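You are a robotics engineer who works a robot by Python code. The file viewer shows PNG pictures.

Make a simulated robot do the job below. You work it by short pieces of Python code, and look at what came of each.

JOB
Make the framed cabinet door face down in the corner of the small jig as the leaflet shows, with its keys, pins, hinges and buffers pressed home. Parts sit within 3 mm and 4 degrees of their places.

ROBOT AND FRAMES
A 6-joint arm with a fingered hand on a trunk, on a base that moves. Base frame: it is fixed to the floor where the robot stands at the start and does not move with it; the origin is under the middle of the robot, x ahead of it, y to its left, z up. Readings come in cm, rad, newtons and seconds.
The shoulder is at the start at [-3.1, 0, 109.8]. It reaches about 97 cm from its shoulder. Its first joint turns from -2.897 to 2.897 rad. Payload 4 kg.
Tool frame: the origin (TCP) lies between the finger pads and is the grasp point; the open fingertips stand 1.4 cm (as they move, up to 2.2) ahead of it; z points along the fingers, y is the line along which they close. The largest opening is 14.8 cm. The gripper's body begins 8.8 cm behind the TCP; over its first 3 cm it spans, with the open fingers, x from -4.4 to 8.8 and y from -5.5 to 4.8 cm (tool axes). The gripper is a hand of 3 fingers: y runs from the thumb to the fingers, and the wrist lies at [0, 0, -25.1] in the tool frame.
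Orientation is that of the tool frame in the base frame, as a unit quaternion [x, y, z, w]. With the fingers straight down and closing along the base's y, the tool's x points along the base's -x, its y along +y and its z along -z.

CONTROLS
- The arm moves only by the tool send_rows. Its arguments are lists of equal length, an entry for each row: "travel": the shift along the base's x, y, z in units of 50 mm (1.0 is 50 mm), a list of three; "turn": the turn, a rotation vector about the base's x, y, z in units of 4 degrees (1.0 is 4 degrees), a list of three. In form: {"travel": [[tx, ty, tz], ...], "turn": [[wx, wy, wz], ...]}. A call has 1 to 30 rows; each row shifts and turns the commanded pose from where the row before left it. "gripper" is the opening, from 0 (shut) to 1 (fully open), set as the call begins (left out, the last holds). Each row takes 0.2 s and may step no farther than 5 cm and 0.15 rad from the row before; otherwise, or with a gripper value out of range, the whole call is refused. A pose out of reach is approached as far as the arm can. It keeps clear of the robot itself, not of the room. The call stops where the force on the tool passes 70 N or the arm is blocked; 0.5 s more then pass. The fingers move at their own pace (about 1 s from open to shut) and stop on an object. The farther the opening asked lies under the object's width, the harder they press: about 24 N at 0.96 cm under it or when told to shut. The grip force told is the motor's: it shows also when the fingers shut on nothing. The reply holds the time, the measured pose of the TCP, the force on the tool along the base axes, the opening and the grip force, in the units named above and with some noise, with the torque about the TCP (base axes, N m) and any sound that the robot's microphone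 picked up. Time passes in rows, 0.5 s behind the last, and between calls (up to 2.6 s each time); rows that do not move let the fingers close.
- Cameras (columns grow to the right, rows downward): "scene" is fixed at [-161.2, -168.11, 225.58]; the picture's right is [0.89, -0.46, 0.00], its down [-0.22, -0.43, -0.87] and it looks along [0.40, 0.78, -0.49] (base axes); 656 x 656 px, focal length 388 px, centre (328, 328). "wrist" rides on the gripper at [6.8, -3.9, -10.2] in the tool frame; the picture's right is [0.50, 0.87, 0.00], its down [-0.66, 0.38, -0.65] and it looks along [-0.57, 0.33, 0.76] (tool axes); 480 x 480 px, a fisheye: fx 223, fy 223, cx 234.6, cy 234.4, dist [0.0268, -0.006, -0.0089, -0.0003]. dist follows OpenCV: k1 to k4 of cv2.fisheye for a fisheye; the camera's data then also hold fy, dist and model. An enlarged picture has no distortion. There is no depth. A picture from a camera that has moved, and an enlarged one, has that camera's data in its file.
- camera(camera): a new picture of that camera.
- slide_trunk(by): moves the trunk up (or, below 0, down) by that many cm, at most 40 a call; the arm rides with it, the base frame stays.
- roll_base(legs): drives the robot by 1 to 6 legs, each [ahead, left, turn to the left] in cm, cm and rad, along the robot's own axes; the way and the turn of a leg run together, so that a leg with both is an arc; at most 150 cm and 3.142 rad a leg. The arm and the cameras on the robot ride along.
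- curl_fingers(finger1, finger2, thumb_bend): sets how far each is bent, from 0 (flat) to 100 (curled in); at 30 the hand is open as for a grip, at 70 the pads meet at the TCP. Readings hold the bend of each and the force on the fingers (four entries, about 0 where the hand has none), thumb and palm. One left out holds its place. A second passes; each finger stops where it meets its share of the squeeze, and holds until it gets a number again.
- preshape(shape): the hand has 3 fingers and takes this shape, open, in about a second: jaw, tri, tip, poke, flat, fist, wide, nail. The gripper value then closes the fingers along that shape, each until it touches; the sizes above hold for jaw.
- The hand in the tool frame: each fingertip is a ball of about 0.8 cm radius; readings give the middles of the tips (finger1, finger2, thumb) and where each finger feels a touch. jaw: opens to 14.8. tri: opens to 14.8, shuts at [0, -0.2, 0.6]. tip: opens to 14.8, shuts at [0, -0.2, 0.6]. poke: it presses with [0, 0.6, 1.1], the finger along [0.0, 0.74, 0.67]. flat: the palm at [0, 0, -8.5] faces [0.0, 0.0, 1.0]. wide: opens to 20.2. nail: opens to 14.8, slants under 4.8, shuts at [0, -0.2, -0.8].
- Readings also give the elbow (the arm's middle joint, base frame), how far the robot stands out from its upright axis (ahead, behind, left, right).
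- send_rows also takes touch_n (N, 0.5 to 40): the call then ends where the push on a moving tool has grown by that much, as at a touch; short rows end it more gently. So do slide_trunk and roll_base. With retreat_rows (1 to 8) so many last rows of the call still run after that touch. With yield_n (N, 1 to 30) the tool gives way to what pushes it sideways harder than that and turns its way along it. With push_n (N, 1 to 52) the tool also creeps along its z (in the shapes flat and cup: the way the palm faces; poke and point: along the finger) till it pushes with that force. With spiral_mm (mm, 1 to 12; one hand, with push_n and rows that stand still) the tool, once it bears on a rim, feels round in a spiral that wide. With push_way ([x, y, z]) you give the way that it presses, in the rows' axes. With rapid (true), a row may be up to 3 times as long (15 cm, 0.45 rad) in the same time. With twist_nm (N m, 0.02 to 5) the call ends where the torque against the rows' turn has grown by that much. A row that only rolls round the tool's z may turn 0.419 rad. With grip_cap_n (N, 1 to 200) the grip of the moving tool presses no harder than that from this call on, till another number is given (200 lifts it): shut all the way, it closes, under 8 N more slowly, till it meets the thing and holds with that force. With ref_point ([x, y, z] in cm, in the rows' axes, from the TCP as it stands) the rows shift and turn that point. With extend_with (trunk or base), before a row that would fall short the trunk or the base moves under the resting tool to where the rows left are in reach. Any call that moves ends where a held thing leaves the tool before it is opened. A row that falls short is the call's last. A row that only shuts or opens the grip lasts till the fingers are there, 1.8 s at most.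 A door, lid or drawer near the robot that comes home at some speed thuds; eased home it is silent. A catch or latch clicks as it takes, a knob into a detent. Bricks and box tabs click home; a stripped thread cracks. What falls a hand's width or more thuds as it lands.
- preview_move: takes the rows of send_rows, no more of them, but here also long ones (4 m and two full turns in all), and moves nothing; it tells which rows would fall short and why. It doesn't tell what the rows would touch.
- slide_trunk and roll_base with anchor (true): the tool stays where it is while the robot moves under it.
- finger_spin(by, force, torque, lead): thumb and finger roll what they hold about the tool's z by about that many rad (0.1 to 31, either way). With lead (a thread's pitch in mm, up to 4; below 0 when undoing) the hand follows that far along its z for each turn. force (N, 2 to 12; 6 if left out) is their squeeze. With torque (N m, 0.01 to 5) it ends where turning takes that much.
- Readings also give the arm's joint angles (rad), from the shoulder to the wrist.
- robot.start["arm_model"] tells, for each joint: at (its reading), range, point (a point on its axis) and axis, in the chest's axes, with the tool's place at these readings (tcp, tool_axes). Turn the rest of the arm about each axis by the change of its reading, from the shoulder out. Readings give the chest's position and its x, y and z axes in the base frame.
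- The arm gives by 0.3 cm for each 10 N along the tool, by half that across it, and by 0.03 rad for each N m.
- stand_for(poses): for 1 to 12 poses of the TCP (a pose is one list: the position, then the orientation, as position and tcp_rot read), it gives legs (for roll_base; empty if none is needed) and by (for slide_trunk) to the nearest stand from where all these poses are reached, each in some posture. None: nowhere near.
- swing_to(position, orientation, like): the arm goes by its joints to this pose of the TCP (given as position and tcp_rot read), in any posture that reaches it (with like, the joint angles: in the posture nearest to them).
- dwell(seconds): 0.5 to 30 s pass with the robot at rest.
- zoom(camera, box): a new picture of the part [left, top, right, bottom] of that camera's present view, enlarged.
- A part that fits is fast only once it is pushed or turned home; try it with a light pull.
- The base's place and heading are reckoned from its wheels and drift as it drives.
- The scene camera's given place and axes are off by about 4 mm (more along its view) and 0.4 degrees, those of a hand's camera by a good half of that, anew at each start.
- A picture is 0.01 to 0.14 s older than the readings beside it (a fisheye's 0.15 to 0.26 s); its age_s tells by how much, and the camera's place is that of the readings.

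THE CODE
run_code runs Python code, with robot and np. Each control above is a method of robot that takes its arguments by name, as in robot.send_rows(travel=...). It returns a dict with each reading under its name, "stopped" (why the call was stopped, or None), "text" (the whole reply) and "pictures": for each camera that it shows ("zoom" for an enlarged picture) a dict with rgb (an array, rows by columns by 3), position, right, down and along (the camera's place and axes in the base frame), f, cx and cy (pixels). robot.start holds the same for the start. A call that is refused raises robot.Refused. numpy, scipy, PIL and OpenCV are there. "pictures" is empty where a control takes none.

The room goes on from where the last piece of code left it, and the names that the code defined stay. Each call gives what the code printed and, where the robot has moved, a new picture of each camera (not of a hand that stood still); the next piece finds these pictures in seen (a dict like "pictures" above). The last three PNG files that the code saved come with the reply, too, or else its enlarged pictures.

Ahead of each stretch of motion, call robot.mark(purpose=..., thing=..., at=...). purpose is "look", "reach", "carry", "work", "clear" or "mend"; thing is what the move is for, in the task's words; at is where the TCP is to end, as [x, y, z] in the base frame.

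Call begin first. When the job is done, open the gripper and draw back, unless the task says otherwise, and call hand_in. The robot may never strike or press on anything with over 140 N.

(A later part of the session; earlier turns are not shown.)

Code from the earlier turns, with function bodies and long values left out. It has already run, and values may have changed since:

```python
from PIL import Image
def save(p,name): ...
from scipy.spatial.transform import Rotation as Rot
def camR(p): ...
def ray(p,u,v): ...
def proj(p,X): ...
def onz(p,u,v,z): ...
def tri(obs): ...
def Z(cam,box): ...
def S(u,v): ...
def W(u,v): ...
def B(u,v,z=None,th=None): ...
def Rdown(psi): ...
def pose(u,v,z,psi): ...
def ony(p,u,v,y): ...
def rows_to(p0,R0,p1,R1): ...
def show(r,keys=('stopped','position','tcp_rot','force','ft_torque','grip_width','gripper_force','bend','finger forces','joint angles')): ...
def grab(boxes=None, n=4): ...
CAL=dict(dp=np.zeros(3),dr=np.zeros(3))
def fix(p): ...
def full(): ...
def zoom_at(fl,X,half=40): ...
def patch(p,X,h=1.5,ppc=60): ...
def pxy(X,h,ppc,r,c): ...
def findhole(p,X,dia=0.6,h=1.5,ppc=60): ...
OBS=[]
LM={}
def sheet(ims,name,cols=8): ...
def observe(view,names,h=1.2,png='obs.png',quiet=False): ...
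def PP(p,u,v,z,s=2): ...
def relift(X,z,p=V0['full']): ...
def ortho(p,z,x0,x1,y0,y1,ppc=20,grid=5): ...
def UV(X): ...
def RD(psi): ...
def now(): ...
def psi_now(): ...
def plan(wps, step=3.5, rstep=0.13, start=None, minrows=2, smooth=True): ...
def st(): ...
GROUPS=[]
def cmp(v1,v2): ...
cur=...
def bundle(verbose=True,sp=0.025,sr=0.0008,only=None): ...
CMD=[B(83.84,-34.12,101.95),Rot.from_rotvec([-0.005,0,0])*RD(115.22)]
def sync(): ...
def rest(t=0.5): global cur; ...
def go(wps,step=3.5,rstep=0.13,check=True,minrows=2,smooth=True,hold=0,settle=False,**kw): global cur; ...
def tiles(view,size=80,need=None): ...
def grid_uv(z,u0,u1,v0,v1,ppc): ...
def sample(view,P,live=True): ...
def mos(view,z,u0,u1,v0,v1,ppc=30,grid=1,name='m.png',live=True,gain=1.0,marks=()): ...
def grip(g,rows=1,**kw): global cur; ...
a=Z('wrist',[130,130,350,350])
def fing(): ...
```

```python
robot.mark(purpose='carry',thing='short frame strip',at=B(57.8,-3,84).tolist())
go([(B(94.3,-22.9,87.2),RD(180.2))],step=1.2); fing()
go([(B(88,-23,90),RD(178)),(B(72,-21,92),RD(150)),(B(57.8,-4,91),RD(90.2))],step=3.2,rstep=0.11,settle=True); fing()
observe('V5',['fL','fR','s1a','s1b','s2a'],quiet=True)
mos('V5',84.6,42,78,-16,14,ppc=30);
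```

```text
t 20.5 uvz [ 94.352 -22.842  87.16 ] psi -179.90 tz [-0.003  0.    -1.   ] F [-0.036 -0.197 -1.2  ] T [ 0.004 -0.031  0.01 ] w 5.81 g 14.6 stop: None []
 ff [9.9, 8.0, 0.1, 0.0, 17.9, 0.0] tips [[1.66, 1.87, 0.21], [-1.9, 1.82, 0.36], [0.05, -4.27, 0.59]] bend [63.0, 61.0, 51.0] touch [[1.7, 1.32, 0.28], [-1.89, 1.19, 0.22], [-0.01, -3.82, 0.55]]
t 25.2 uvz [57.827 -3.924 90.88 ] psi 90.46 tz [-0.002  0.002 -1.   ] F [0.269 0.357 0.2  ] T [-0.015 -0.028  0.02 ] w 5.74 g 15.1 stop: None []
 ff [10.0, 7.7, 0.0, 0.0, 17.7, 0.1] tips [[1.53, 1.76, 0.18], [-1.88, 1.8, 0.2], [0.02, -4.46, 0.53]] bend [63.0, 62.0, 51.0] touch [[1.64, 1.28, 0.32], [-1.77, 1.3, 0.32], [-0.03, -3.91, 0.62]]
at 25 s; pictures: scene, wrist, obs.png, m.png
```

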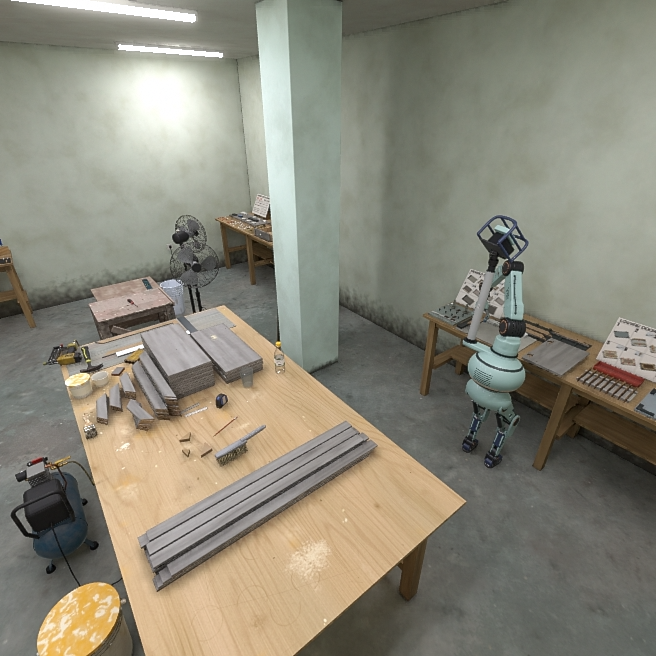

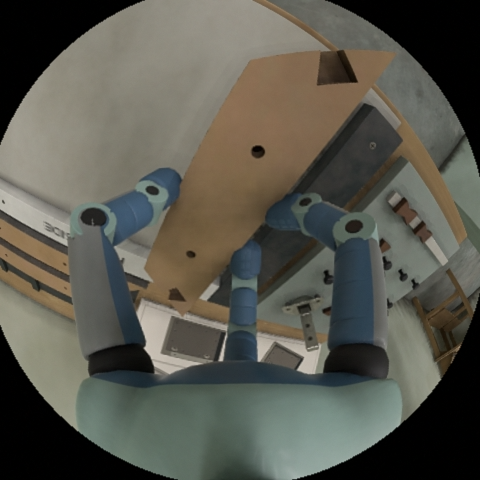

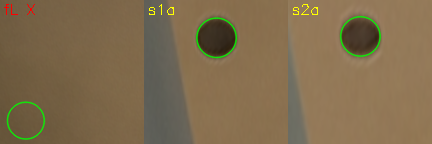

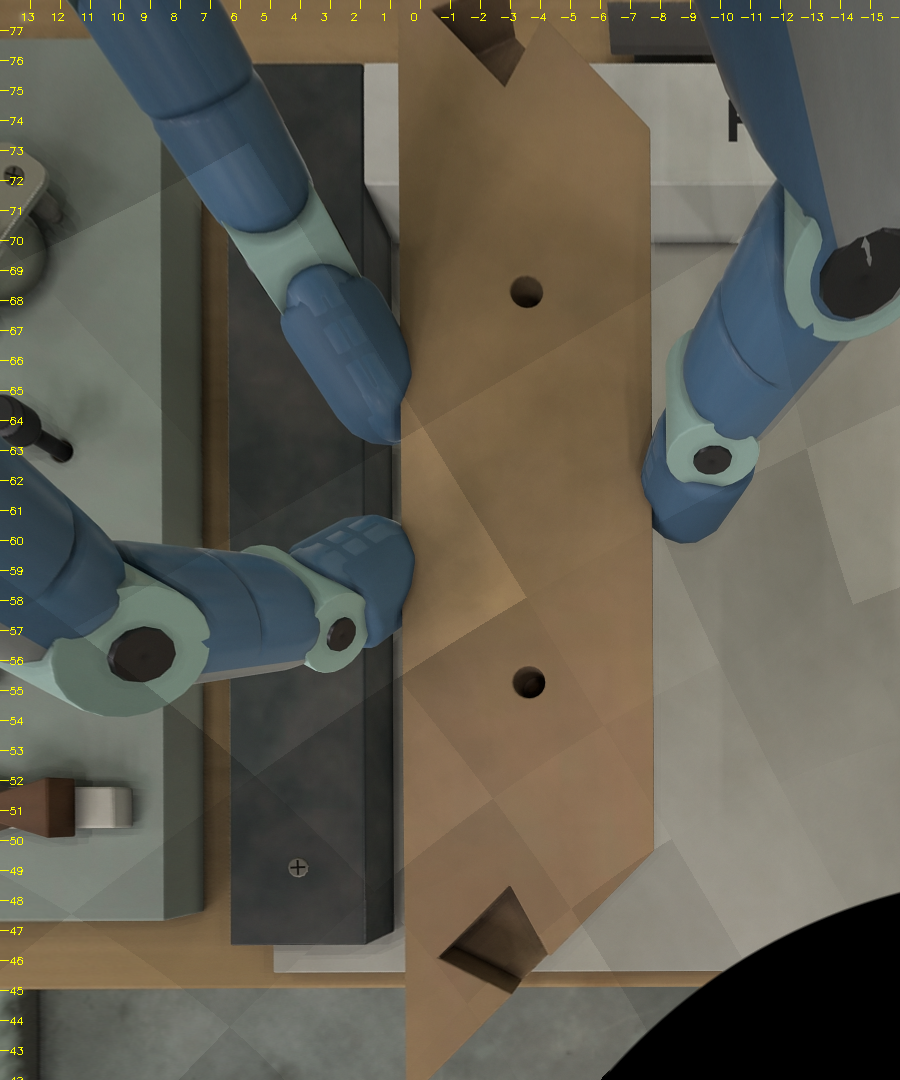

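```python
def zoom_at(fl,X,half=40):
    u,v=proj(fix(fl),np.array(X,float))
    if not(2<u<478 and 2<v<478) or np.hypot(u-234.6,v-234.4)>262: return None
    u=np.clip(u,half,480-half); v=np.clip(v,half,480-half)
    return Z('wrist',[u-half,v-half,u+half,v+half])
LM['kN']=B(49.1,4.05,84.6)
observe('V5',['fR','s1a','s1b','s2a','s2b','s4a','kN'],h=1.5)
for o in OBS:
    if o['view']=='V5': print(o['n'],UV(o['X'])-UV(LM[o['n']]))
print(cur['joint angles'],cur['chest position'],cur['chest axes'],cur['robot x, y, heading'])
import copy
bak=copy.deepcopy((LM,CAL))
GROUPS[2]=['fR','fL']
bundle(only=['fR','s1a','s1b','s2a','s2b','s4a','kN','p1'])
```

```text
fR [ 78.147 -16.181  84.608] d 0.682 res 0.004 
s1a [82.976 -4.068 84.381] d 0.658 res 0.002 
s2a [90.601 -3.159 84.376] d 0.658 res 0.004 
s2b [ 93.122 -16.979  84.372] d 0.651 res 0.005 
kN [47.217 12.352 84.6  ] d 0.752 res 0.052 BAD
fR [ 0.49  -0.071  0.   ]
s1a [ 0.559 -0.113  0.   ]
s2a [ 0.583 -0.115  0.   ]
s2b [ 0.518 -0.109  0.   ]
[-0.923, 0.468, 0.0, 1.861, -0.182, 0.73, -0.513] [32.27, -37.31, 110.18] [[0.9699, 0.1884, -0.1542], [-0.1907, 0.9816, 0.0], [0.1514, 0.0294, 0.988]] [37.97, -35.98, 0.191]
dp [-0.114 -0.132 -0.12 ] +- [0.048 0.167 0.191] dr deg [-0.106 -0.218  0.198] +- [0.056 0.06  0.063] rms 0.0072
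fR 5 [ 73.385 -30.007  84.692] sd [0.04  0.039 0.251]
p1 1 [ 76.885 -56.552  86.556] sd [0.075 0.063 0.256]
s1a 5 [ 80.319 -19.042  84.481] sd [0.032 0.031 0.251]
s1b 4 [ 80.249 -33.04   84.465] sd [0.042 0.04  0.251]
s2a 5 [ 87.923 -19.583  84.473] sd [0.034 0.032 0.251]
s2b 6 [ 87.851 -33.573  84.463] sd [0.045 0.04  0.251]
s4a 3 [ 95.359 -51.133  84.472] sd [0.067 0.058 0.251]
V0 [-0.073  0.122  0.05 ] [0.081 0.042 0.071]
V1 [-0.338 -0.531  0.085] [-0.261  0.324  0.652]
V2c [ 0.049 -0.008 -0.04 ] [-0.038 -0.075 -0.003]
V3 [-0.014 -0.029  0.012] [-0.012  0.029  0.009]
V4 [0.002 0.022 0.036] [ 0.014  0.038 -0.031]
V5 [-0.027  0.004 -0.013] [-0.006  0.046  0.006]
at 25 s; pictures: obs.png
```

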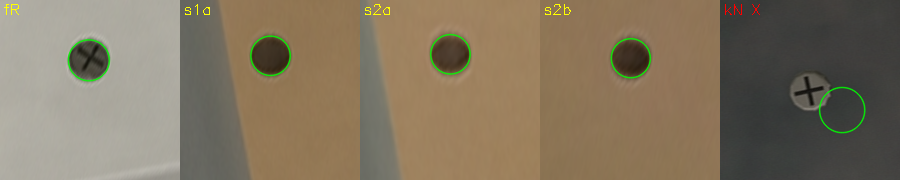

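```python
mos('V5',84.69,42,78,-16,14,ppc=30,live=False);
def holeray(X,dia=0.65,h=1.2):
    fl=full(); z=fix(zoom_at(fl,X)); Xn,d,res,im=findhole(z,np.array(X,float),dia,h); return Xn,d,res,im,z
zz=90.88-0.05
cam=fix(full())['position']
out=[]
for u,v in((68.25,-3.55),(55.25,-3.6)):
    X=B(u,v,84.6); X=cam+(X-cam)*(zz-cam[2])/(84.6-cam[2]); Xn,d,res,im,z=holeray(X); print(UV(Xn),d,res); out.append(Xn)
s=8.0/np.linalg.norm(out[0]-out[1]); print(s,[UV(cam+(X-cam)*s) for X in out])
```

```text
[61.627 -5.253 90.83 ] 0.6715477848822999 0.005998794452260873
[53.511 -5.242 90.83 ] 0.668196852771924 0.0031339108669974952
0.9857654299199533 [array([61.474, -5.293, 90.977]), array([53.474, -5.282, 90.977])]
at 25 s; pictures: m.png
```

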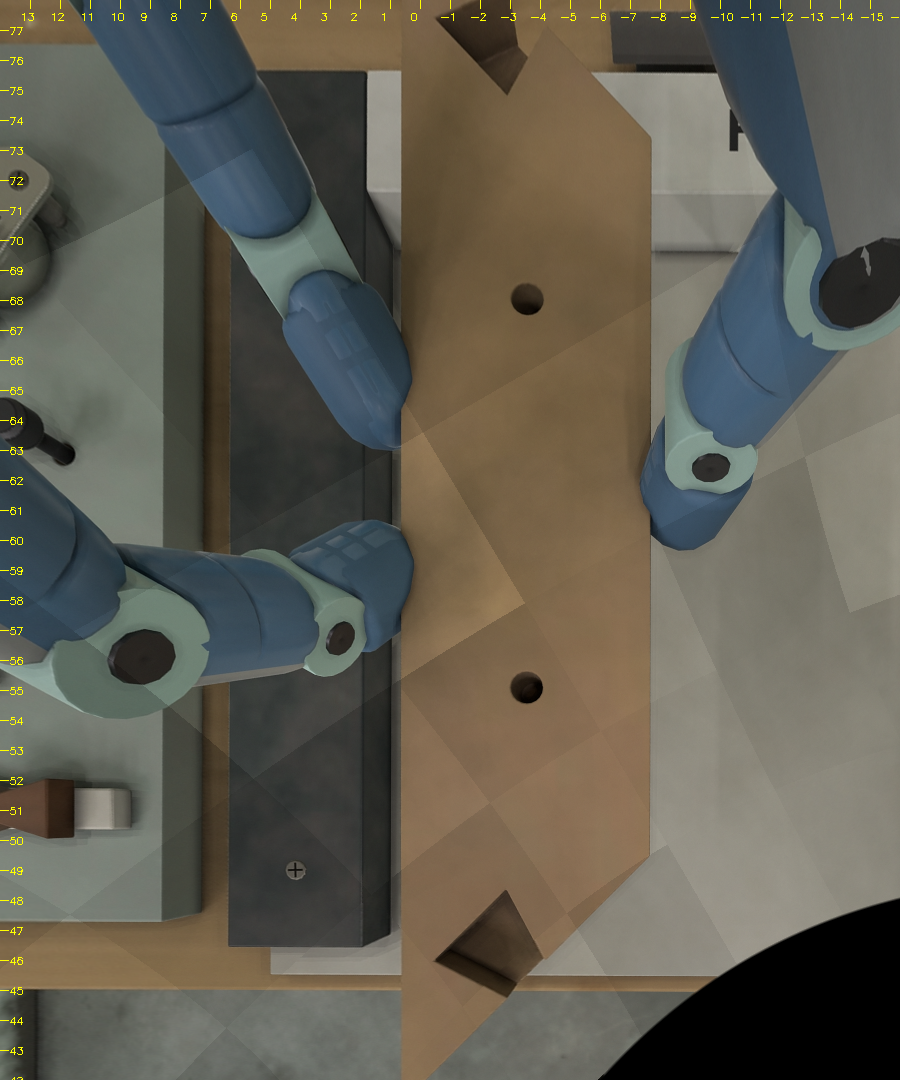

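```python
go([(B(58.5,-2.1,85.3),RD(90.0))],step=2.2)
go([(B(58.5,-2.1,83.4),RD(90.0))],step=0.25,touch_n=3,settle=True); fing(); print(cur['text'])
```

```text
t 26.7 uvz [58.522 -2.089 85.23 ] psi 89.76 tz [-0.002  0.    -1.   ] F [ 0.243  0.769 -0.8  ] T [-0.023 -0.016  0.02 ] w 5.71 g 15.1 stop: None []
t 29.2 uvz [58.523 -1.917 84.15 ] psi 89.76 tz [-0.002  0.    -1.   ] F [-0.274  1.271 -0.1  ] T [-0.041 -0.003  0.01 ] w 5.71 g 15.1 stop: stopped in row 7: the force on the tool changed by as much as was asked; the commanded pose now lies on the row's line, as far along as the tool got []
 ff [10.1, 7.5, 0.1, 0.1, 18.8, 0.0] tips [[1.57, 1.79, 0.28], [-1.8, 1.8, 0.22], [0.03, -4.5, 0.61]] bend [63.0, 62.0, 51.0] touch [[1.6, 1.25, 0.3], [-1.81, 1.29, 0.3], [-0.03, -3.93, 0.62]]
time_s: 29.2
position: [57.9, 8.73, 84.15]
tcp_rot: [-0.089, 0.996, 0.0, -0.001]
force: [-0.5, 1.2, -0.1]
mean force: [0.04, 0.16, 0.08]
ft_torque: [-0.04, -0.01, 0.01]
grip_width: 5.71
gripper_force: 15.1
shape: jaw
bend: [63.0, 62.0, 51.0]
finger forces: [10.1, 7.5, 0.1, 0.1, 18.8, 0.0]
fingertips: [[1.57, 1.79, 0.28], [-1.8, 1.8, 0.22], [0.03, -4.5, 0.61]]
touch: [[1.6, 1.25, 0.3], [-1.81, 1.29, 0.3], [-0.03, -3.93, 0.62]]
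joint angles: [-0.918, 0.632, 0.0, 1.798, -0.206, 0.63, -0.478]
elbow: [50.12, -13.35, 135.52]
trunk travel left (down, up): [-25.0, 6.7]
robot x, y, heading: [37.97, -35.98, 0.191]
stands out: [34.1, 29.3, 46.2, 26.0]
chest position: [32.27, -37.31, 110.18]
chest axes: [[0.9699, 0.1884, -0.1542], [-0.1907, 0.9816, 0.0], [0.1513, 0.0294, 0.988]]
time_s: 28.6
position: [57.9, 8.73, 84.15]
tcp_rot: [-0.089, 0.996, 0.0, -0.001]
force: [0.9, -0.4, 0.1]
ft_torque: [-0.02, -0.02, -0.03]
grip_width: 5.68
gripper_force: 14.7
shape: jaw
bend: [63.0, 62.0, 51.0]
finger forces: [9.9, 7.4, 0.0, 0.1, 18.6, 0.0]
fingertips: [[1.64, 1.84, 0.3], [-1.8, 1.8, 0.22], [-0.01, -4.31, 0.59]]
touch: [[1.63, 1.17, 0.36], [-1.8, 1.15, 0.32], [0.03, -3.95, 0.6]]
joint angles: [-0.918, 0.632, 0.0, 1.798, -0.206, 0.63, -0.478]
elbow: [50.12, -13.35, 135.52]
joints allow a turn about the tool's z of: [3.491, -2.443]
trunk travel left (down, up): [-25.0, 6.7]
robot x, y, heading: [37.97, -35.98, 0.191]
stands out: [34.1, 29.3, 46.2, 26.0]
chest position: [32.26, -37.32, 110.17]
chest axes: [[0.9699, 0.1885, -0.1541], [-0.1907, 0.9816, 0.0], [0.1513, 0.0294, 0.9881]]
stopped in row 7: the force on the tool changed by as much as was asked; the commanded pose now lies on the row's line, as far along as the tool got
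at 29 s; pictures: scene, wrist
```

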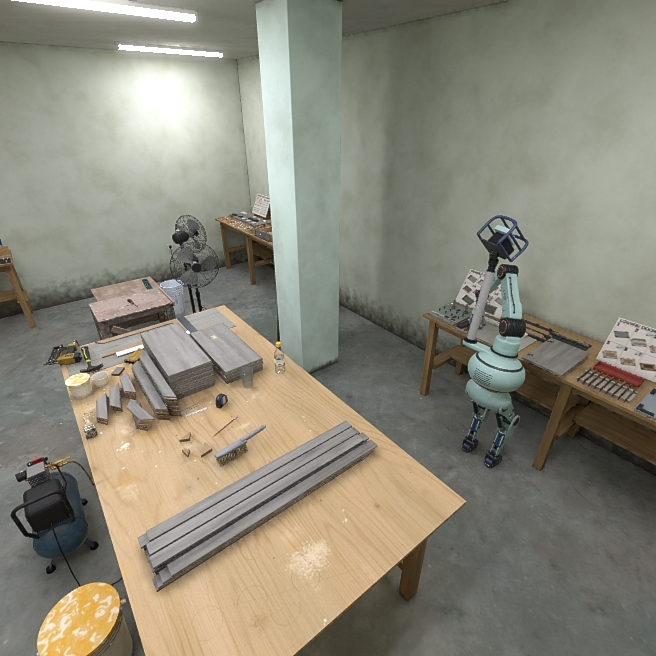

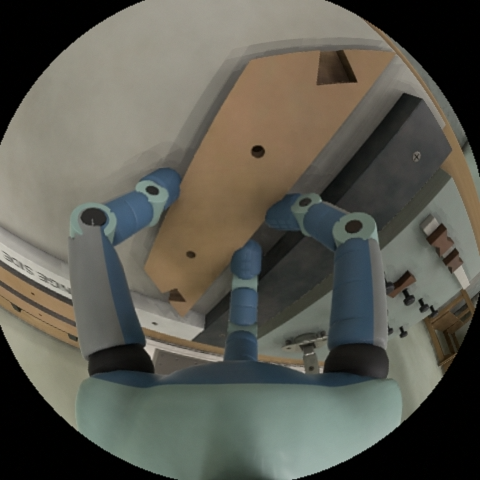

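```python
def go(wps,step=3.5,rstep=0.13,check=True,minrows=2,smooth=True,hold=0,lead=0,settle=False,quiet=False,**kw):
    global cur
    wps=[(np.array(w[0],float),w[1]) for w in wps]; p0,R0=CMD
    T,Wv=plan(wps,step,rstep,(p0,R0),minrows,smooth)
    T=[[0,0,0]]*lead+T+[[0,0,0]]*hold; Wv=[[0,0,0]]*lead+Wv+[[0,0,0]]*hold
    if check and len(T)<=30:
        tx=robot.preview_move(travel=T,turn=Wv)['text']
        if not tx.startswith('every row'): raise RuntimeError('NOT MOVED: '+tx)
    for i in range(0,len(T),30):
        cur=robot.send_rows(travel=T[i:i+30],turn=Wv[i:i+30],**kw)
        if cur['stopped']: break
    stp=cur['stopped']; txt=cur['text']; m=now()[0]
    if stp:
        if "lies on the row's line" in stp:
            pp=p0+np.vstack([np.zeros(3),np.cumsum(np.array(T)*5,0)]); RR=[R0]
            for w in Wv: RR.append(Rot.from_rotvec(np.array(w)*np.radians(4))*RR[-1])
            best=None
            for i in range(len(T)):
                d=pp[i+1]-pp[i]
                if d@d<1e-10: continue
                t=np.clip((m-pp[i])@d/(d@d),0,1); q=pp[i]+t*d; e=np.linalg.norm(q-m)
                if best is None or e<best[0]: best=(e,q,Rot.from_rotvec(np.array(Wv[i])*np.radians(4)*t)*RR[i])
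            if best: CMD[0],CMD[1]=best[1],best[2]
            else: sync()
        else: sync()
    else:
        CMD[0],CMD[1]=wps[-1][0].copy(),wps[-1][1]
        if 'push_n' in kw:
            w=np.array(kw.get('push_way',CMD[1].as_matrix()[:,2]),float); w/=np.linalg.norm(w)
            CMD[0]=CMD[0]+w*((m-CMD[0])@w)
    if settle:
        rest(); cur['stopped']=stp; cur['text0']=txt
    if not quiet: st()
    return cur
def C(): return UV(CMD[0])
def rel(du=0,dv=0,dz=0): return (CMD[0]+B(du,dv,dz),CMD[1])
CMD[0]=B(58.5,-2.1,84.15); CMD[1]=RD(90)
robot.mark(purpose='work',thing='short frame strip',at=B(59.3,-0.8,85.4).tolist())
grip(0.56)
go([rel(0,0,2.0)],step=1.2)
go([(B(58.2,-3.3,86.1),RD(90))],step=0.5,gripper=0.11,minrows=4,settle=True); fing()
mos('V6',84.05,44,76,-12,8,ppc=36);
```

```text
t 30.6 uvz [58.503 -1.913 84.2  ] psi 89.76 tz [ 0.     0.002 -1.   ] F [-0.233 -0.16   1.   ] T [ 0.032 -0.047  0.03 ] w 8.31 g 0.1 stop: None []
 ff [0.0, 1.3, 0.0, 0.1, 0.0, 0.1] tips [[4.2, 2.46, 0.62], [-4.21, 2.48, 0.68], [0.01, -5.02, 0.62]] bend [48.0, 48.0, 47.0]
t 31.4 uvz [58.509 -1.995 86.37 ] psi 89.76 tz [ 0.  0. -1.] F [-0.841 -0.15  -0.3  ] T [0.021 0.006 0.01 ] w 8.34 g 0.0 stop: None []
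t 33.2 uvz [58.24  -3.176 86.19 ] psi 89.76 tz [-0.002  0.    -1.   ] F [ 0.608 -0.01  -0.2  ] T [ 0.01  -0.002  0.01 ] w 1.62 g 0.0 stop: None []
 ff [0.0, 0.0, 0.0, 0.1, 0.0, 0.0] tips [[1.39, 0.83, 0.57], [-1.32, 0.74, 0.62], [0.07, -1.64, 0.55]] bend [66.0, 66.0, 65.0] touch None
at 33 s; pictures: scene, wrist, m.png
```

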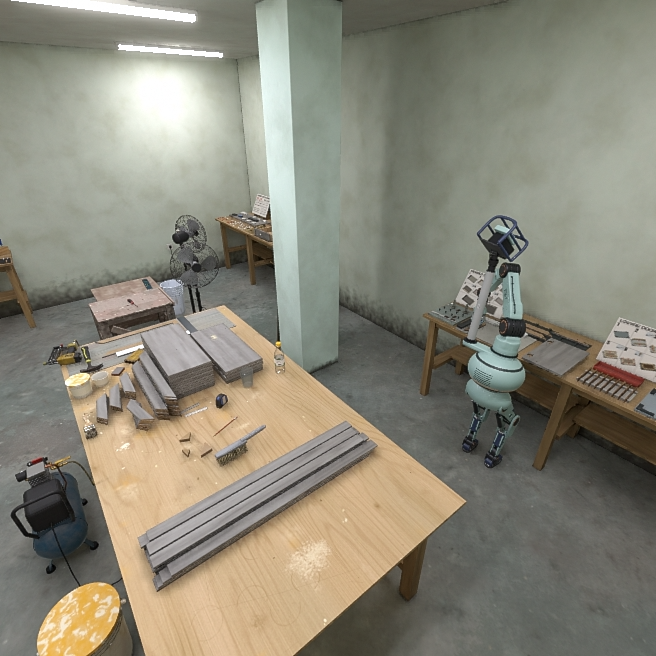

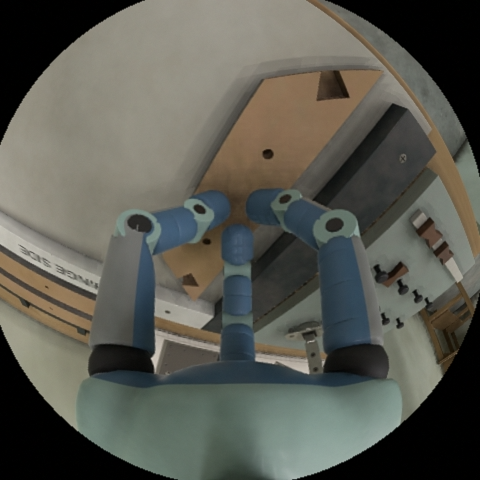

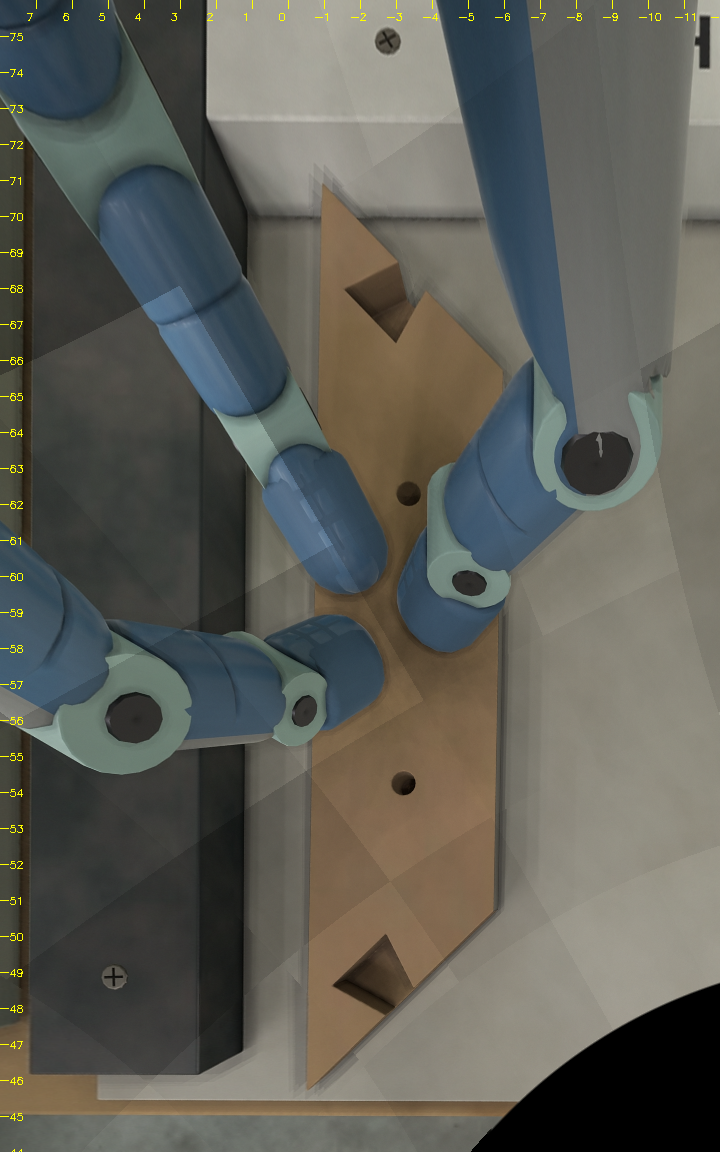

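```python
LM['kN']=B(49.0,4.1,84.69)
observe('V6',['fL','fR','s1a','s2a'],quiet=True)
go([(B(58.25,-3.35,85.1),RD(90))],step=0.3,touch_n=4); fing(); print(C())
go([(CMD[0]+B(1.15,2.95,0),RD(90.8))],step=0.5,push_n=6,lead=2,hold=1); fing(); print(C()); print(cur['text'][-400:])
```

```text
t 34.7 uvz [58.238 -3.186 85.63 ] psi 89.76 tz [ 0.  0. -1.] F [0.779 0.365 0.8  ] T [ 0.    0.   -0.01] w 1.63 g 0.0 stop: stopped in row 5: the force on the tool changed by as much as was asked; the commanded pose now lies on the row's line, as far along as the tool got []
 ff [0.1, 0.7, 0.0, 0.1, 0.1, 0.0] tips [[1.39, 0.83, 0.57], [-1.4, 0.82, 0.59], [0.07, -1.64, 0.55]] bend [66.0, 66.0, 65.0] touch [None, [-1.36, 0.55, 1.48], None]
[58.223 -3.323 85.636]
t 37.2 uvz [59.313 -0.445 85.55 ] psi 90.69 tz [ 0.002 -0.004 -1.   ] F [-0.29  -1.573  4.9  ] T [-0.082 -0.005  0.   ] w 1.63 g 0.1 stop: None []
 ff [0.0, 0.0, 0.0, 0.0, 4.3, 0.0] tips [[1.39, 0.83, 0.57], [-1.4, 0.82, 0.59], [-0.02, -1.46, 0.52]] bend [65.0, 65.0, 65.0] touch [None, None, [-0.05, -1.68, 1.48]]
[59.373 -0.373 85.55 ]
gles: [-0.929, 0.644, 0.0, 1.726, -0.201, 0.691, -0.496]
elbow: [50.2, -13.06, 134.86]
joints allow a turn about the tool's z of: [3.491, -2.443]
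trunk travel left (down, up): [-25.0, 6.7]
robot x, y, heading: [37.97, -35.99, 0.191]
stands out: [34.3, 29.3, 47.9, 26.0]
chest position: [32.25, -37.36, 110.17]
chest axes: [[0.9699, 0.1885, -0.154], [-0.1907, 0.9816, 0.0004], [0.1512, 0.029, 0.9881]]
at 37 s; pictures: scene, wrist, obs.png
```

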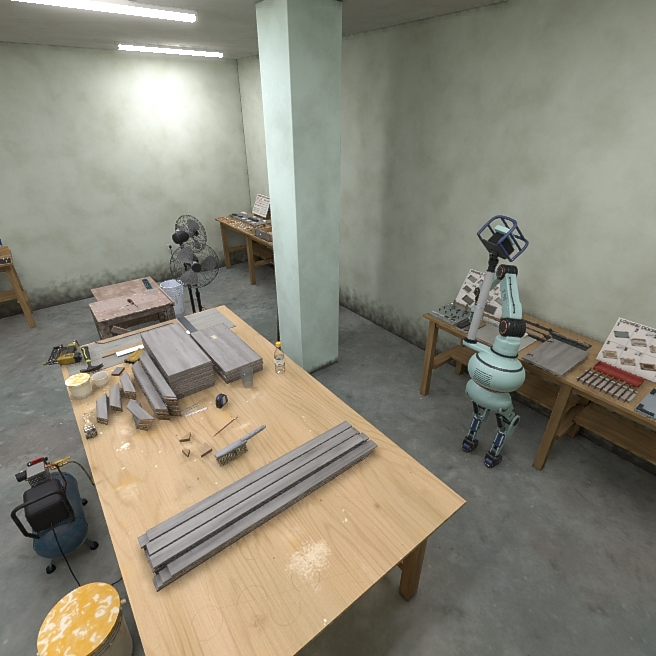

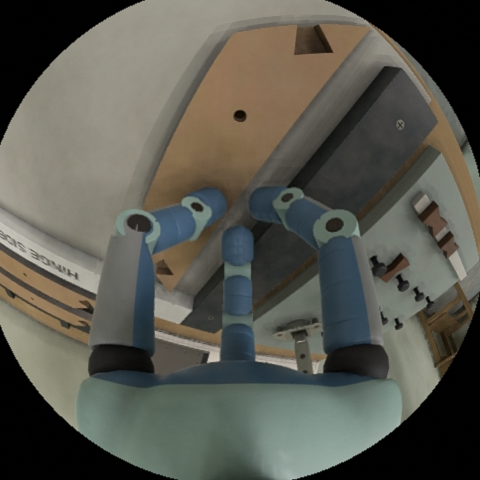

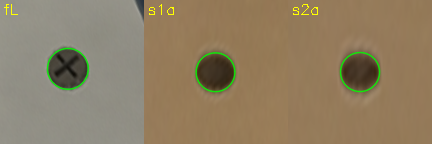

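```python
rest(); st(); fing()
mos('V7',84.1,44,76,-12,8,ppc=36);
```

```text
t 37.8 uvz [59.315 -0.436 85.54 ] psi 90.69 tz [ 0.002 -0.004 -1.   ] F [-0.36  -0.849  4.   ] T [-0.084 -0.015 -0.01 ] w 1.65 g 0.0 stop: None []
 ff [0.0, 0.1, 0.0, 0.0, 4.5, 0.0] tips [[1.39, 0.83, 0.57], [-1.4, 0.82, 0.59], [-0.02, -1.46, 0.52]] bend [65.0, 65.0, 65.0] touch [None, None, [0.11, -1.66, 1.4]]
at 38 s; pictures: scene, wrist, m.png
```

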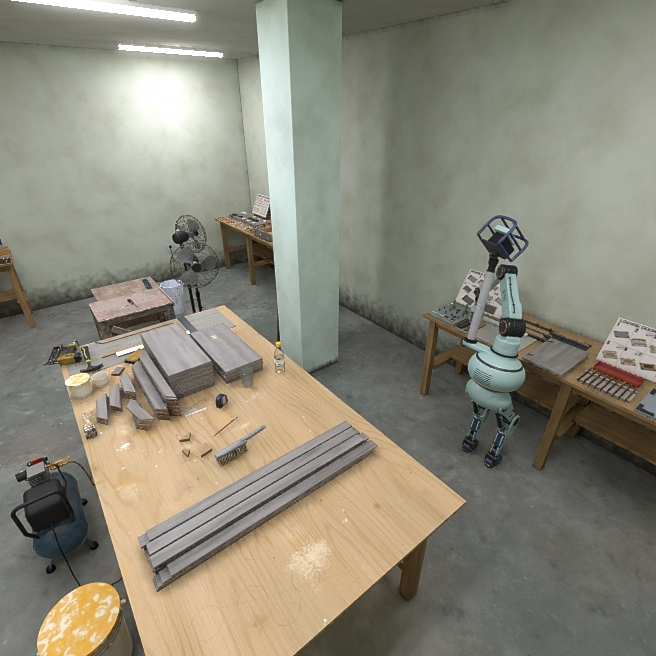

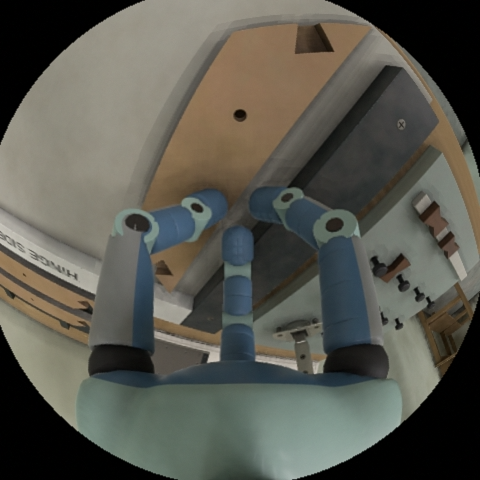

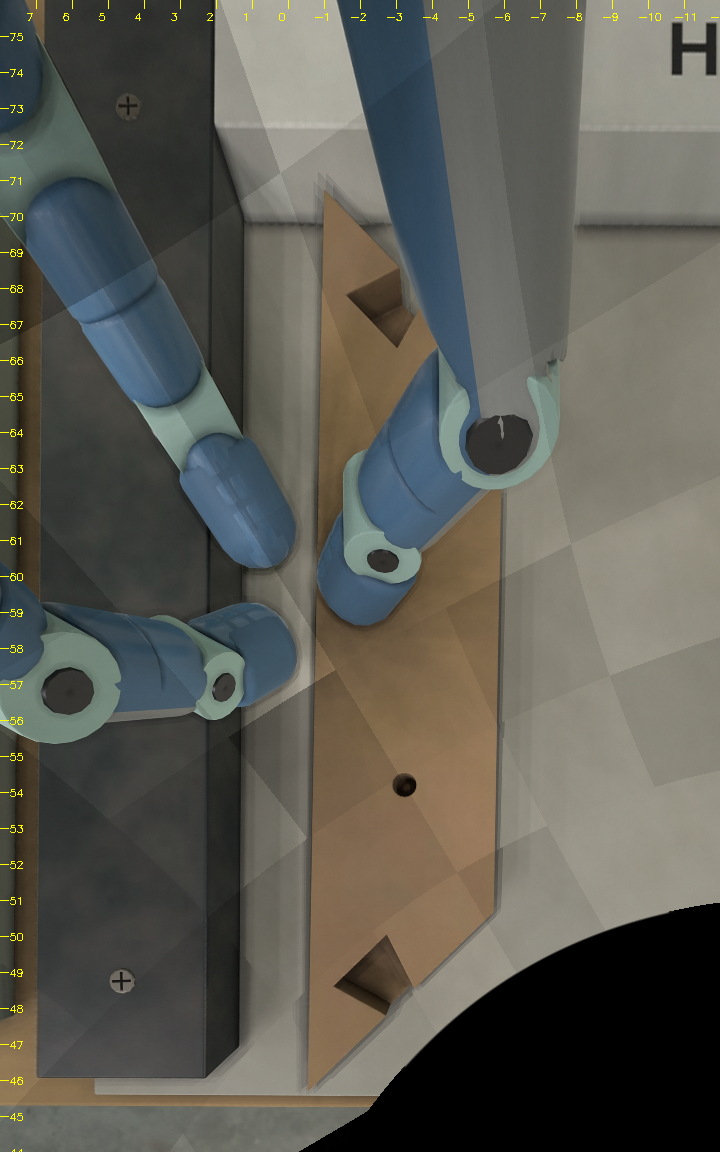

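```python
robot.mark(purpose='work',thing='short frame strip',at=B(55.7,-6.85,84.5).tolist())
go([rel(0,0,1.2)],step=1.2,quiet=True)
go([(B(55.5,-8.5,86.6),RD(85)),(B(54.4,-10.2,86.0),RD(83.5))],step=2.2,gripper=0.84)
go([(B(54.4,-10.2,84.5),RD(83.5))],step=0.5,touch_n=3); fing()
```

```text
t 40.4 uvz [ 54.34  -10.317  85.74 ] psi 83.45 tz [-0.    -0.002 -1.   ] F [-0.262 -0.867 -0.4  ] T [0.043 0.012 0.   ] w 12.25 g 0.1 stop: None []
t 41.9 uvz [ 54.389 -10.163  84.32 ] psi 83.45 tz [-0.001 -0.004 -1.   ] F [0.251 0.259 0.2  ] T [ 0.006 -0.021 -0.02 ] w 12.25 g 0.0 stop: None []
 ff [0.1, 0.2, 0.0, 0.1, 0.0, 0.1] tips [[6.12, 3.43, 0.57], [-6.01, 3.5, 0.63], [0.01, -7.02, 0.63]] bend [36.0, 37.0, 37.0] touch None
at 42 s; pictures: scene, wrist
```

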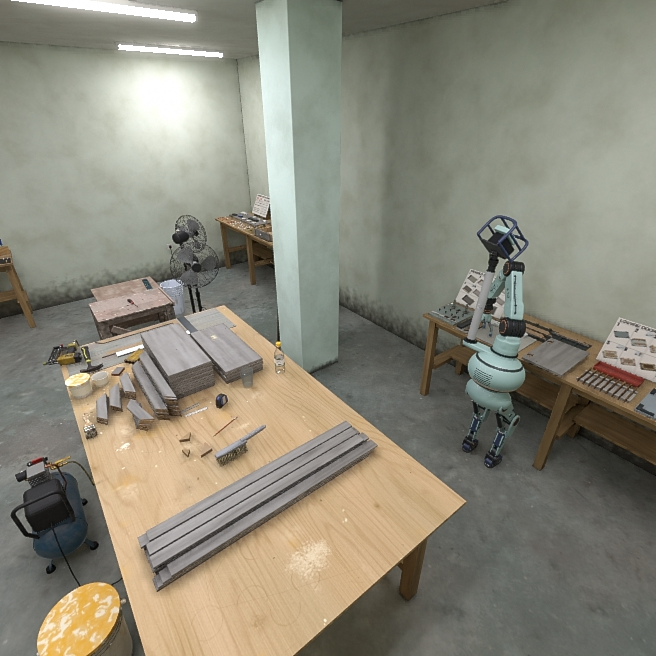

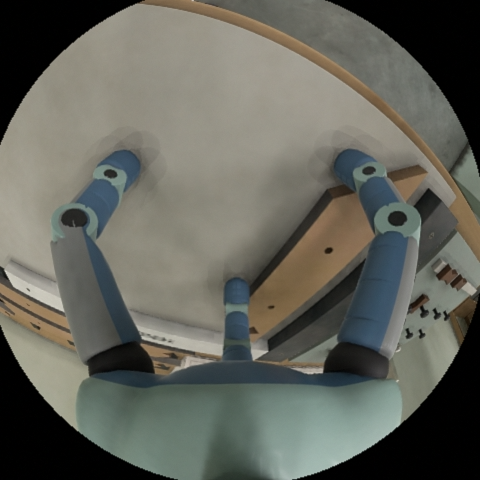

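```python
CMD[0]=CMD[0]+[0,0,-0.16]
go([(B(55.95,-6.3,84.45),RD(83.7))],step=0.35,touch_n=7,settle=True); fing(); print(C())
mos('V8',84.1,44,76,-12,8,ppc=36);
```

```text
t 46.1 uvz [55.72  -6.637 84.29 ] psi 83.45 tz [-0.003 -0.006 -1.   ] F [-2.489 -7.981 -0.1  ] T [-0.045 -0.022 -0.03 ] w 12.29 g 0.1 stop: stopped in row 14: the force on the tool changed by as much as was asked; the commanded pose now lies on the row's line, as far along as the tool got []
 ff [3.6, 4.8, 0.0, 0.1, 0.1, 0.0] tips [[6.07, 3.49, 0.61], [-6.15, 3.41, 0.67], [0.01, -7.02, 0.63]] bend [37.0, 37.0, 37.0] touch [[5.66, 3.86, 0.42], [-6.07, 4.07, 0.28], None]
[55.807 -6.66  84.44 ]
at 46 s; pictures: scene, wrist, m.png
```

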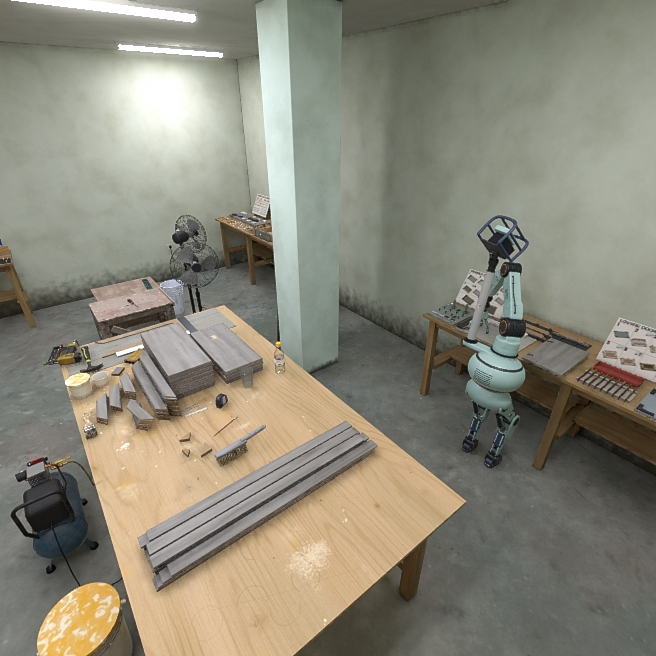

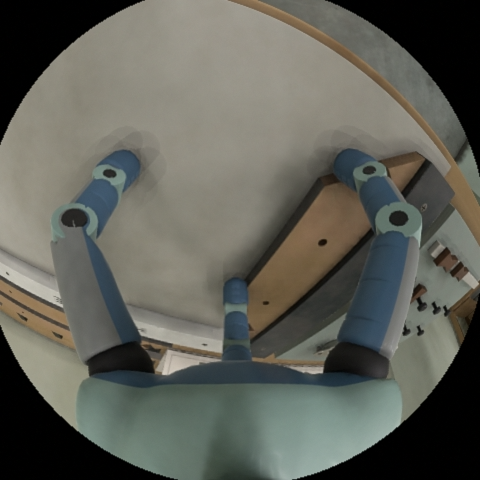

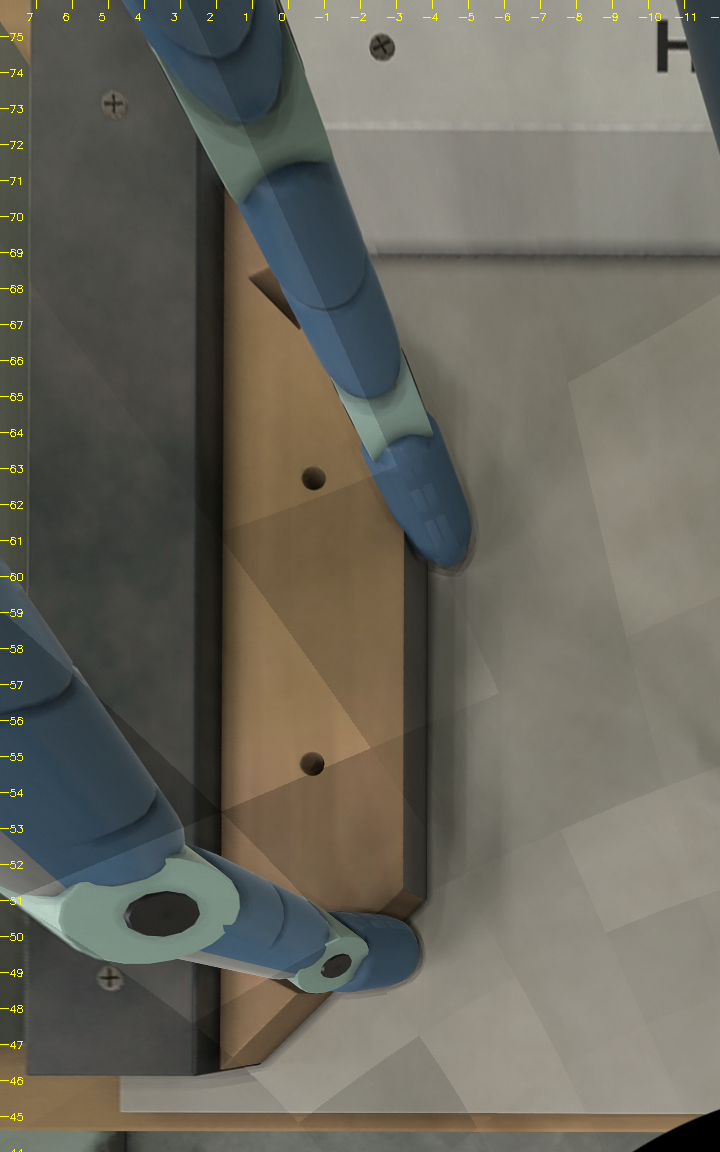

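```python
robot.mark(purpose='reach',thing='long frame strip',at=B(86.8,-26.6,84.6).tolist())
go([rel(-0.2,-0.6,0.8),(B(56.5,-8,88),RD(86)),(B(65,-13,95),RD(108))],step=2.8,gripper=0.58,settle=True)
LM['La']=B(62.85,-0.68,84.05); LM['Lb']=B(54.85,-0.66,84.05)
GROUPS.append(['La','Lb'])
observe('V9',['fL','fR','s1a','s1b','s2a','s2b','La','Lb'],quiet=True); bundle(only=['fL','fR','s1a','s1b','s2a','s2b','La','Lb'])
mos('V9',84.05,56,77,-10,8,ppc=50);
```

```text
t 48.6 uvz [ 64.861 -12.705  95.01 ] psi 107.79 tz [-0.001  0.008 -1.   ] F [ 0.331  0.142 -0.5  ] T [0.031 0.004 0.   ] w 8.55 g 0.1 stop: None []
dp [-0.107 -0.144 -0.134] +- [0.045 0.166 0.19 ] dr deg [-0.134 -0.234  0.2  ] +- [0.046 0.053 0.054] rms 0.007
La 1 [62.98  -0.66  84.062] sd [ 0.112 13.909 15.938]
Lb 1 [54.945 -0.653 84.062] sd [ 5.861 12.814 15.938]
fL 3 [73.538 -3.019 84.723] sd [0.028 0.028 0.251]
fR 6 [ 73.38  -30.008  84.708] sd [0.039 0.039 0.25 ]
s1a 6 [ 80.315 -19.04   84.494] sd [0.031 0.03  0.25 ]
s1b 5 [ 80.247 -33.041  84.48 ] sd [0.042 0.039 0.25 ]
s2a 6 [ 87.92  -19.584  84.489] sd [0.032 0.03  0.251]
s2b 7 [ 87.847 -33.577  84.475] sd [0.043 0.039 0.25 ]
V0 [-0.071  0.125  0.05 ] [0.081 0.065 0.072]
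V1 [-0.328 -0.544  0.095] [-0.24   0.354  0.652]
V2c [ 0.047 -0.007 -0.035] [-0.038 -0.069 -0.005]
V3 [-0.011 -0.034  0.019] [0.007 0.047 0.001]
V4 [-0.003  0.028  0.045] [ 0.013  0.045 -0.037]
V5 [-0.024  0.008 -0.012] [-0.007  0.051  0.017]
V6 [-0.008  0.002 -0.009] [-0.026 -0.002  0.022]
V9 [ 0.008 -0.007 -0.013] [-0.002  0.006 -0.017]
at 49 s; pictures: scene, wrist, obs.png, m.png
```

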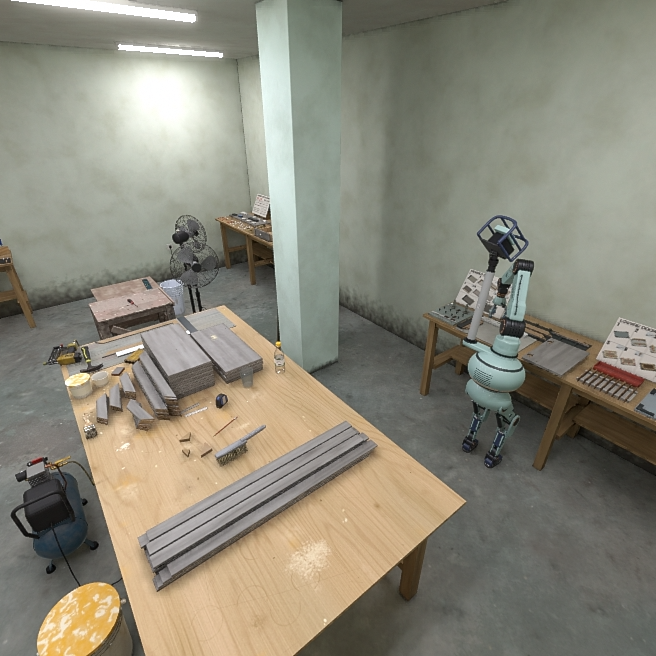

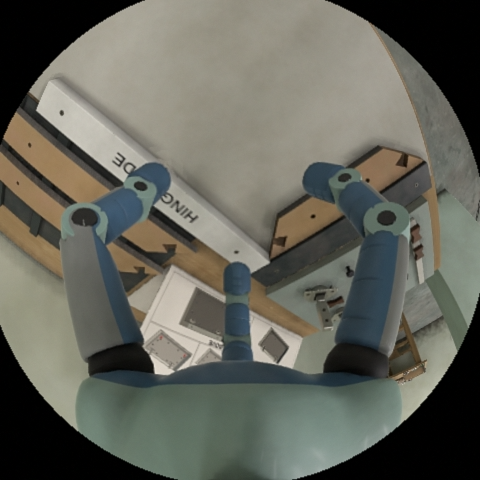

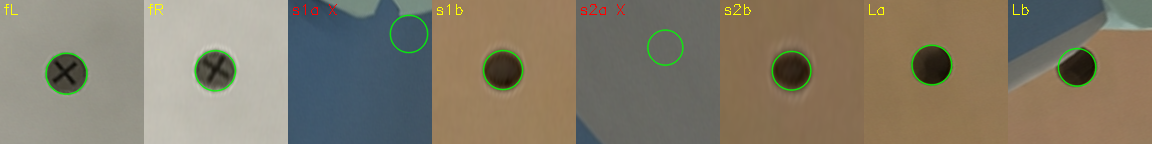

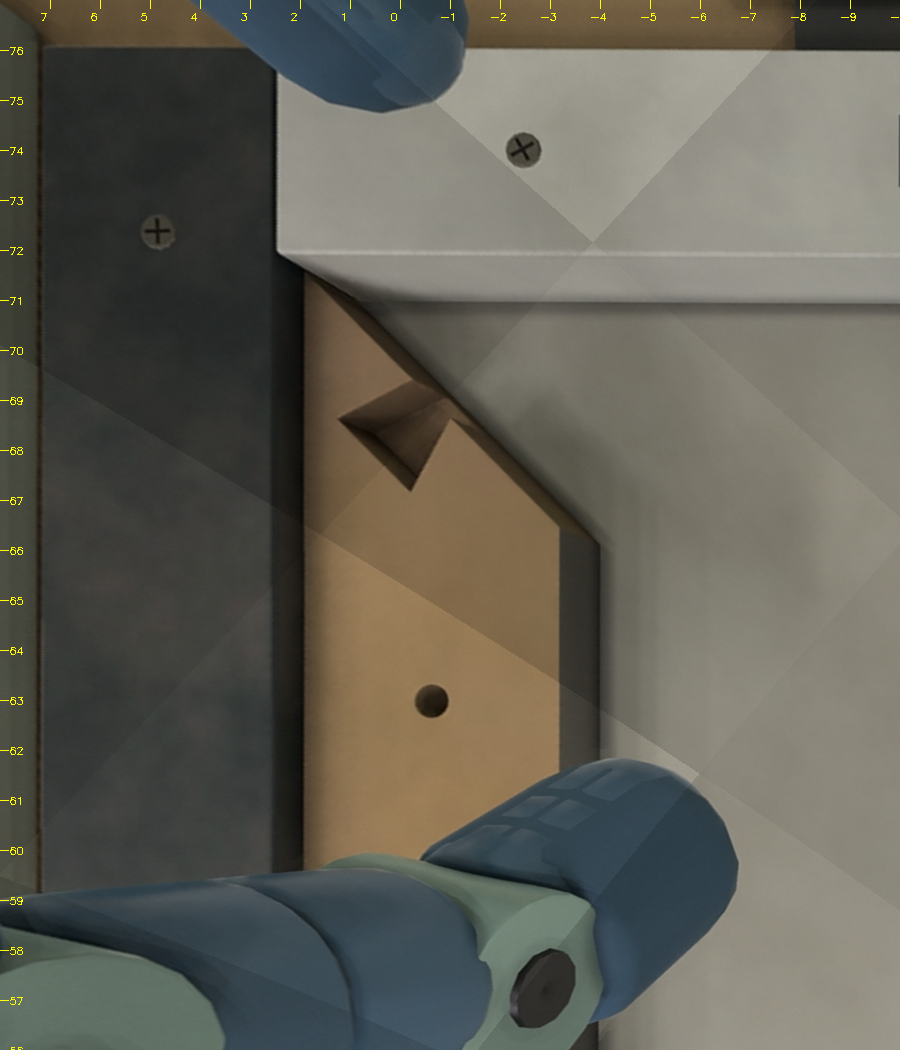

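```python
KB=B(71.57,1.92,84.05)
TH=np.radians(10.15)
print('K',UV(KB)); 
for n in ('fL','fR','s1a','s1b','s2a','s2b','s4a','s4b','La','Lb'): print(n,UV(LM[n]))
c2=UV((LM['s2a']+LM['s2b'])/2); print(c2)
go([(B(77,-20,95),RD(145)),(B(c2[0]-1.15,c2[1],89),RD(180))],settle=True)
observe('V10',['fL','fR','s1a','s1b','s2a','s2b','La'],quiet=True)
for o in OBS:
    if o['view']=='V10': print(o['n'],UV(o['X'])-UV(LM[o['n']]))
print(cur['joint angles'])
```

```text
K [71.559  2.295 84.05 ]
fL [73.553 -2.634 84.723]
fR [ 73.536 -29.623  84.708]
s1a [ 80.413 -18.619  84.494]
s1b [ 80.419 -32.62   84.48 ]
s2a [ 88.021 -19.123  84.489]
s2b [ 88.022 -33.117  84.475]
s4a [ 95.614 -50.637  84.486]
s4b [ 95.613 -58.63   84.484]
La [62.983 -0.331 84.062]
Lb [54.948 -0.366 84.062]
[ 88.021 -26.12   84.482]
t 52.0 uvz [ 86.726 -25.939  89.04 ] psi 179.67 tz [-0.003  0.    -1.   ] F [-0.106 -0.591  0.3  ] T [-0.01   0.002  0.   ] w 8.55 g 0.0 stop: None []
s1a [-0.002 -0.189  0.   ]
s1b [ 0.016 -0.123  0.   ]
s2a [-0.044 -0.181  0.   ]
s2b [-0.02  -0.112  0.   ]
La [-0.047 -0.201  0.   ]
[-0.264, 0.707, 0.0, 1.347, -0.047, 0.941, -2.831]
at 52 s; pictures: scene, wrist, obs.png
```

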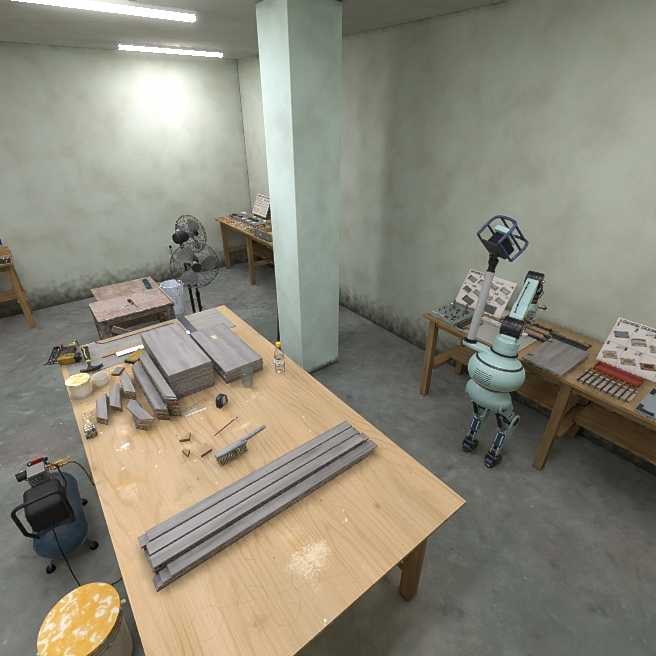

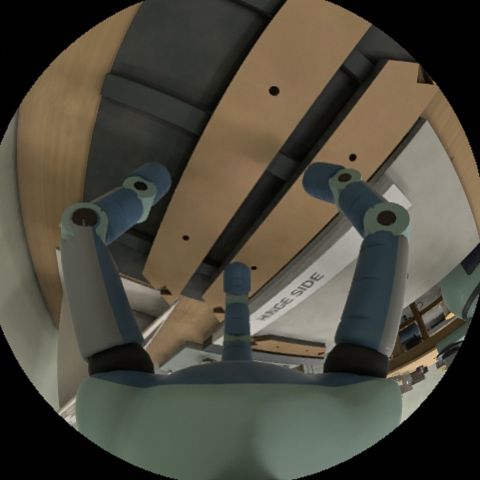

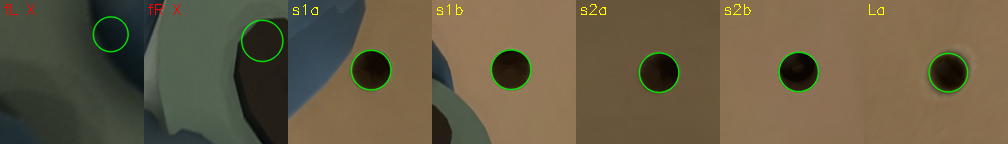

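```python
go([(B(86.95,-27.7,86.3),RD(180.2))],step=1.5,quiet=True)
go([(B(86.95,-27.7,84.55),RD(180.2))],step=0.7,touch_n=5); fing()
grip(0.0,rows=6,grip_cap_n=15)
```

```text
t 54.4 uvz [ 86.92  -27.467  84.6  ] psi 179.99 tz [ 0.002  0.001 -1.   ] F [-0.285 -0.457  2.2  ] T [-0.019 -0.108 -0.07 ] w 8.52 g 0.2 stop: None []
 ff [0.0, 0.0, 0.0, 0.0, 2.4, 0.1] tips [[4.35, 2.47, 0.61], [-4.32, 2.51, 0.63], [0.02, -5.09, 0.67]] bend [47.0, 47.0, 47.0] touch [None, None, [0.42, -5.53, 1.44]]
t 56.9 uvz [ 86.91  -27.466  84.63 ] psi -179.85 tz [ 0.003 -0.    -1.   ] F [-0.654  0.32   3.4  ] T [-0.043 -0.185  0.02 ] w 5.95 g 15.4 stop: None []
 ff [10.8, 10.8, 0.0, 0.0, 24.6, 0.1] tips [[2.17, 1.6, 0.46], [-2.21, 1.7, 0.45], [-0.05, -4.42, 0.61]] bend [60.0, 60.0, 50.0]
at 57 s; pictures: scene, wrist
```

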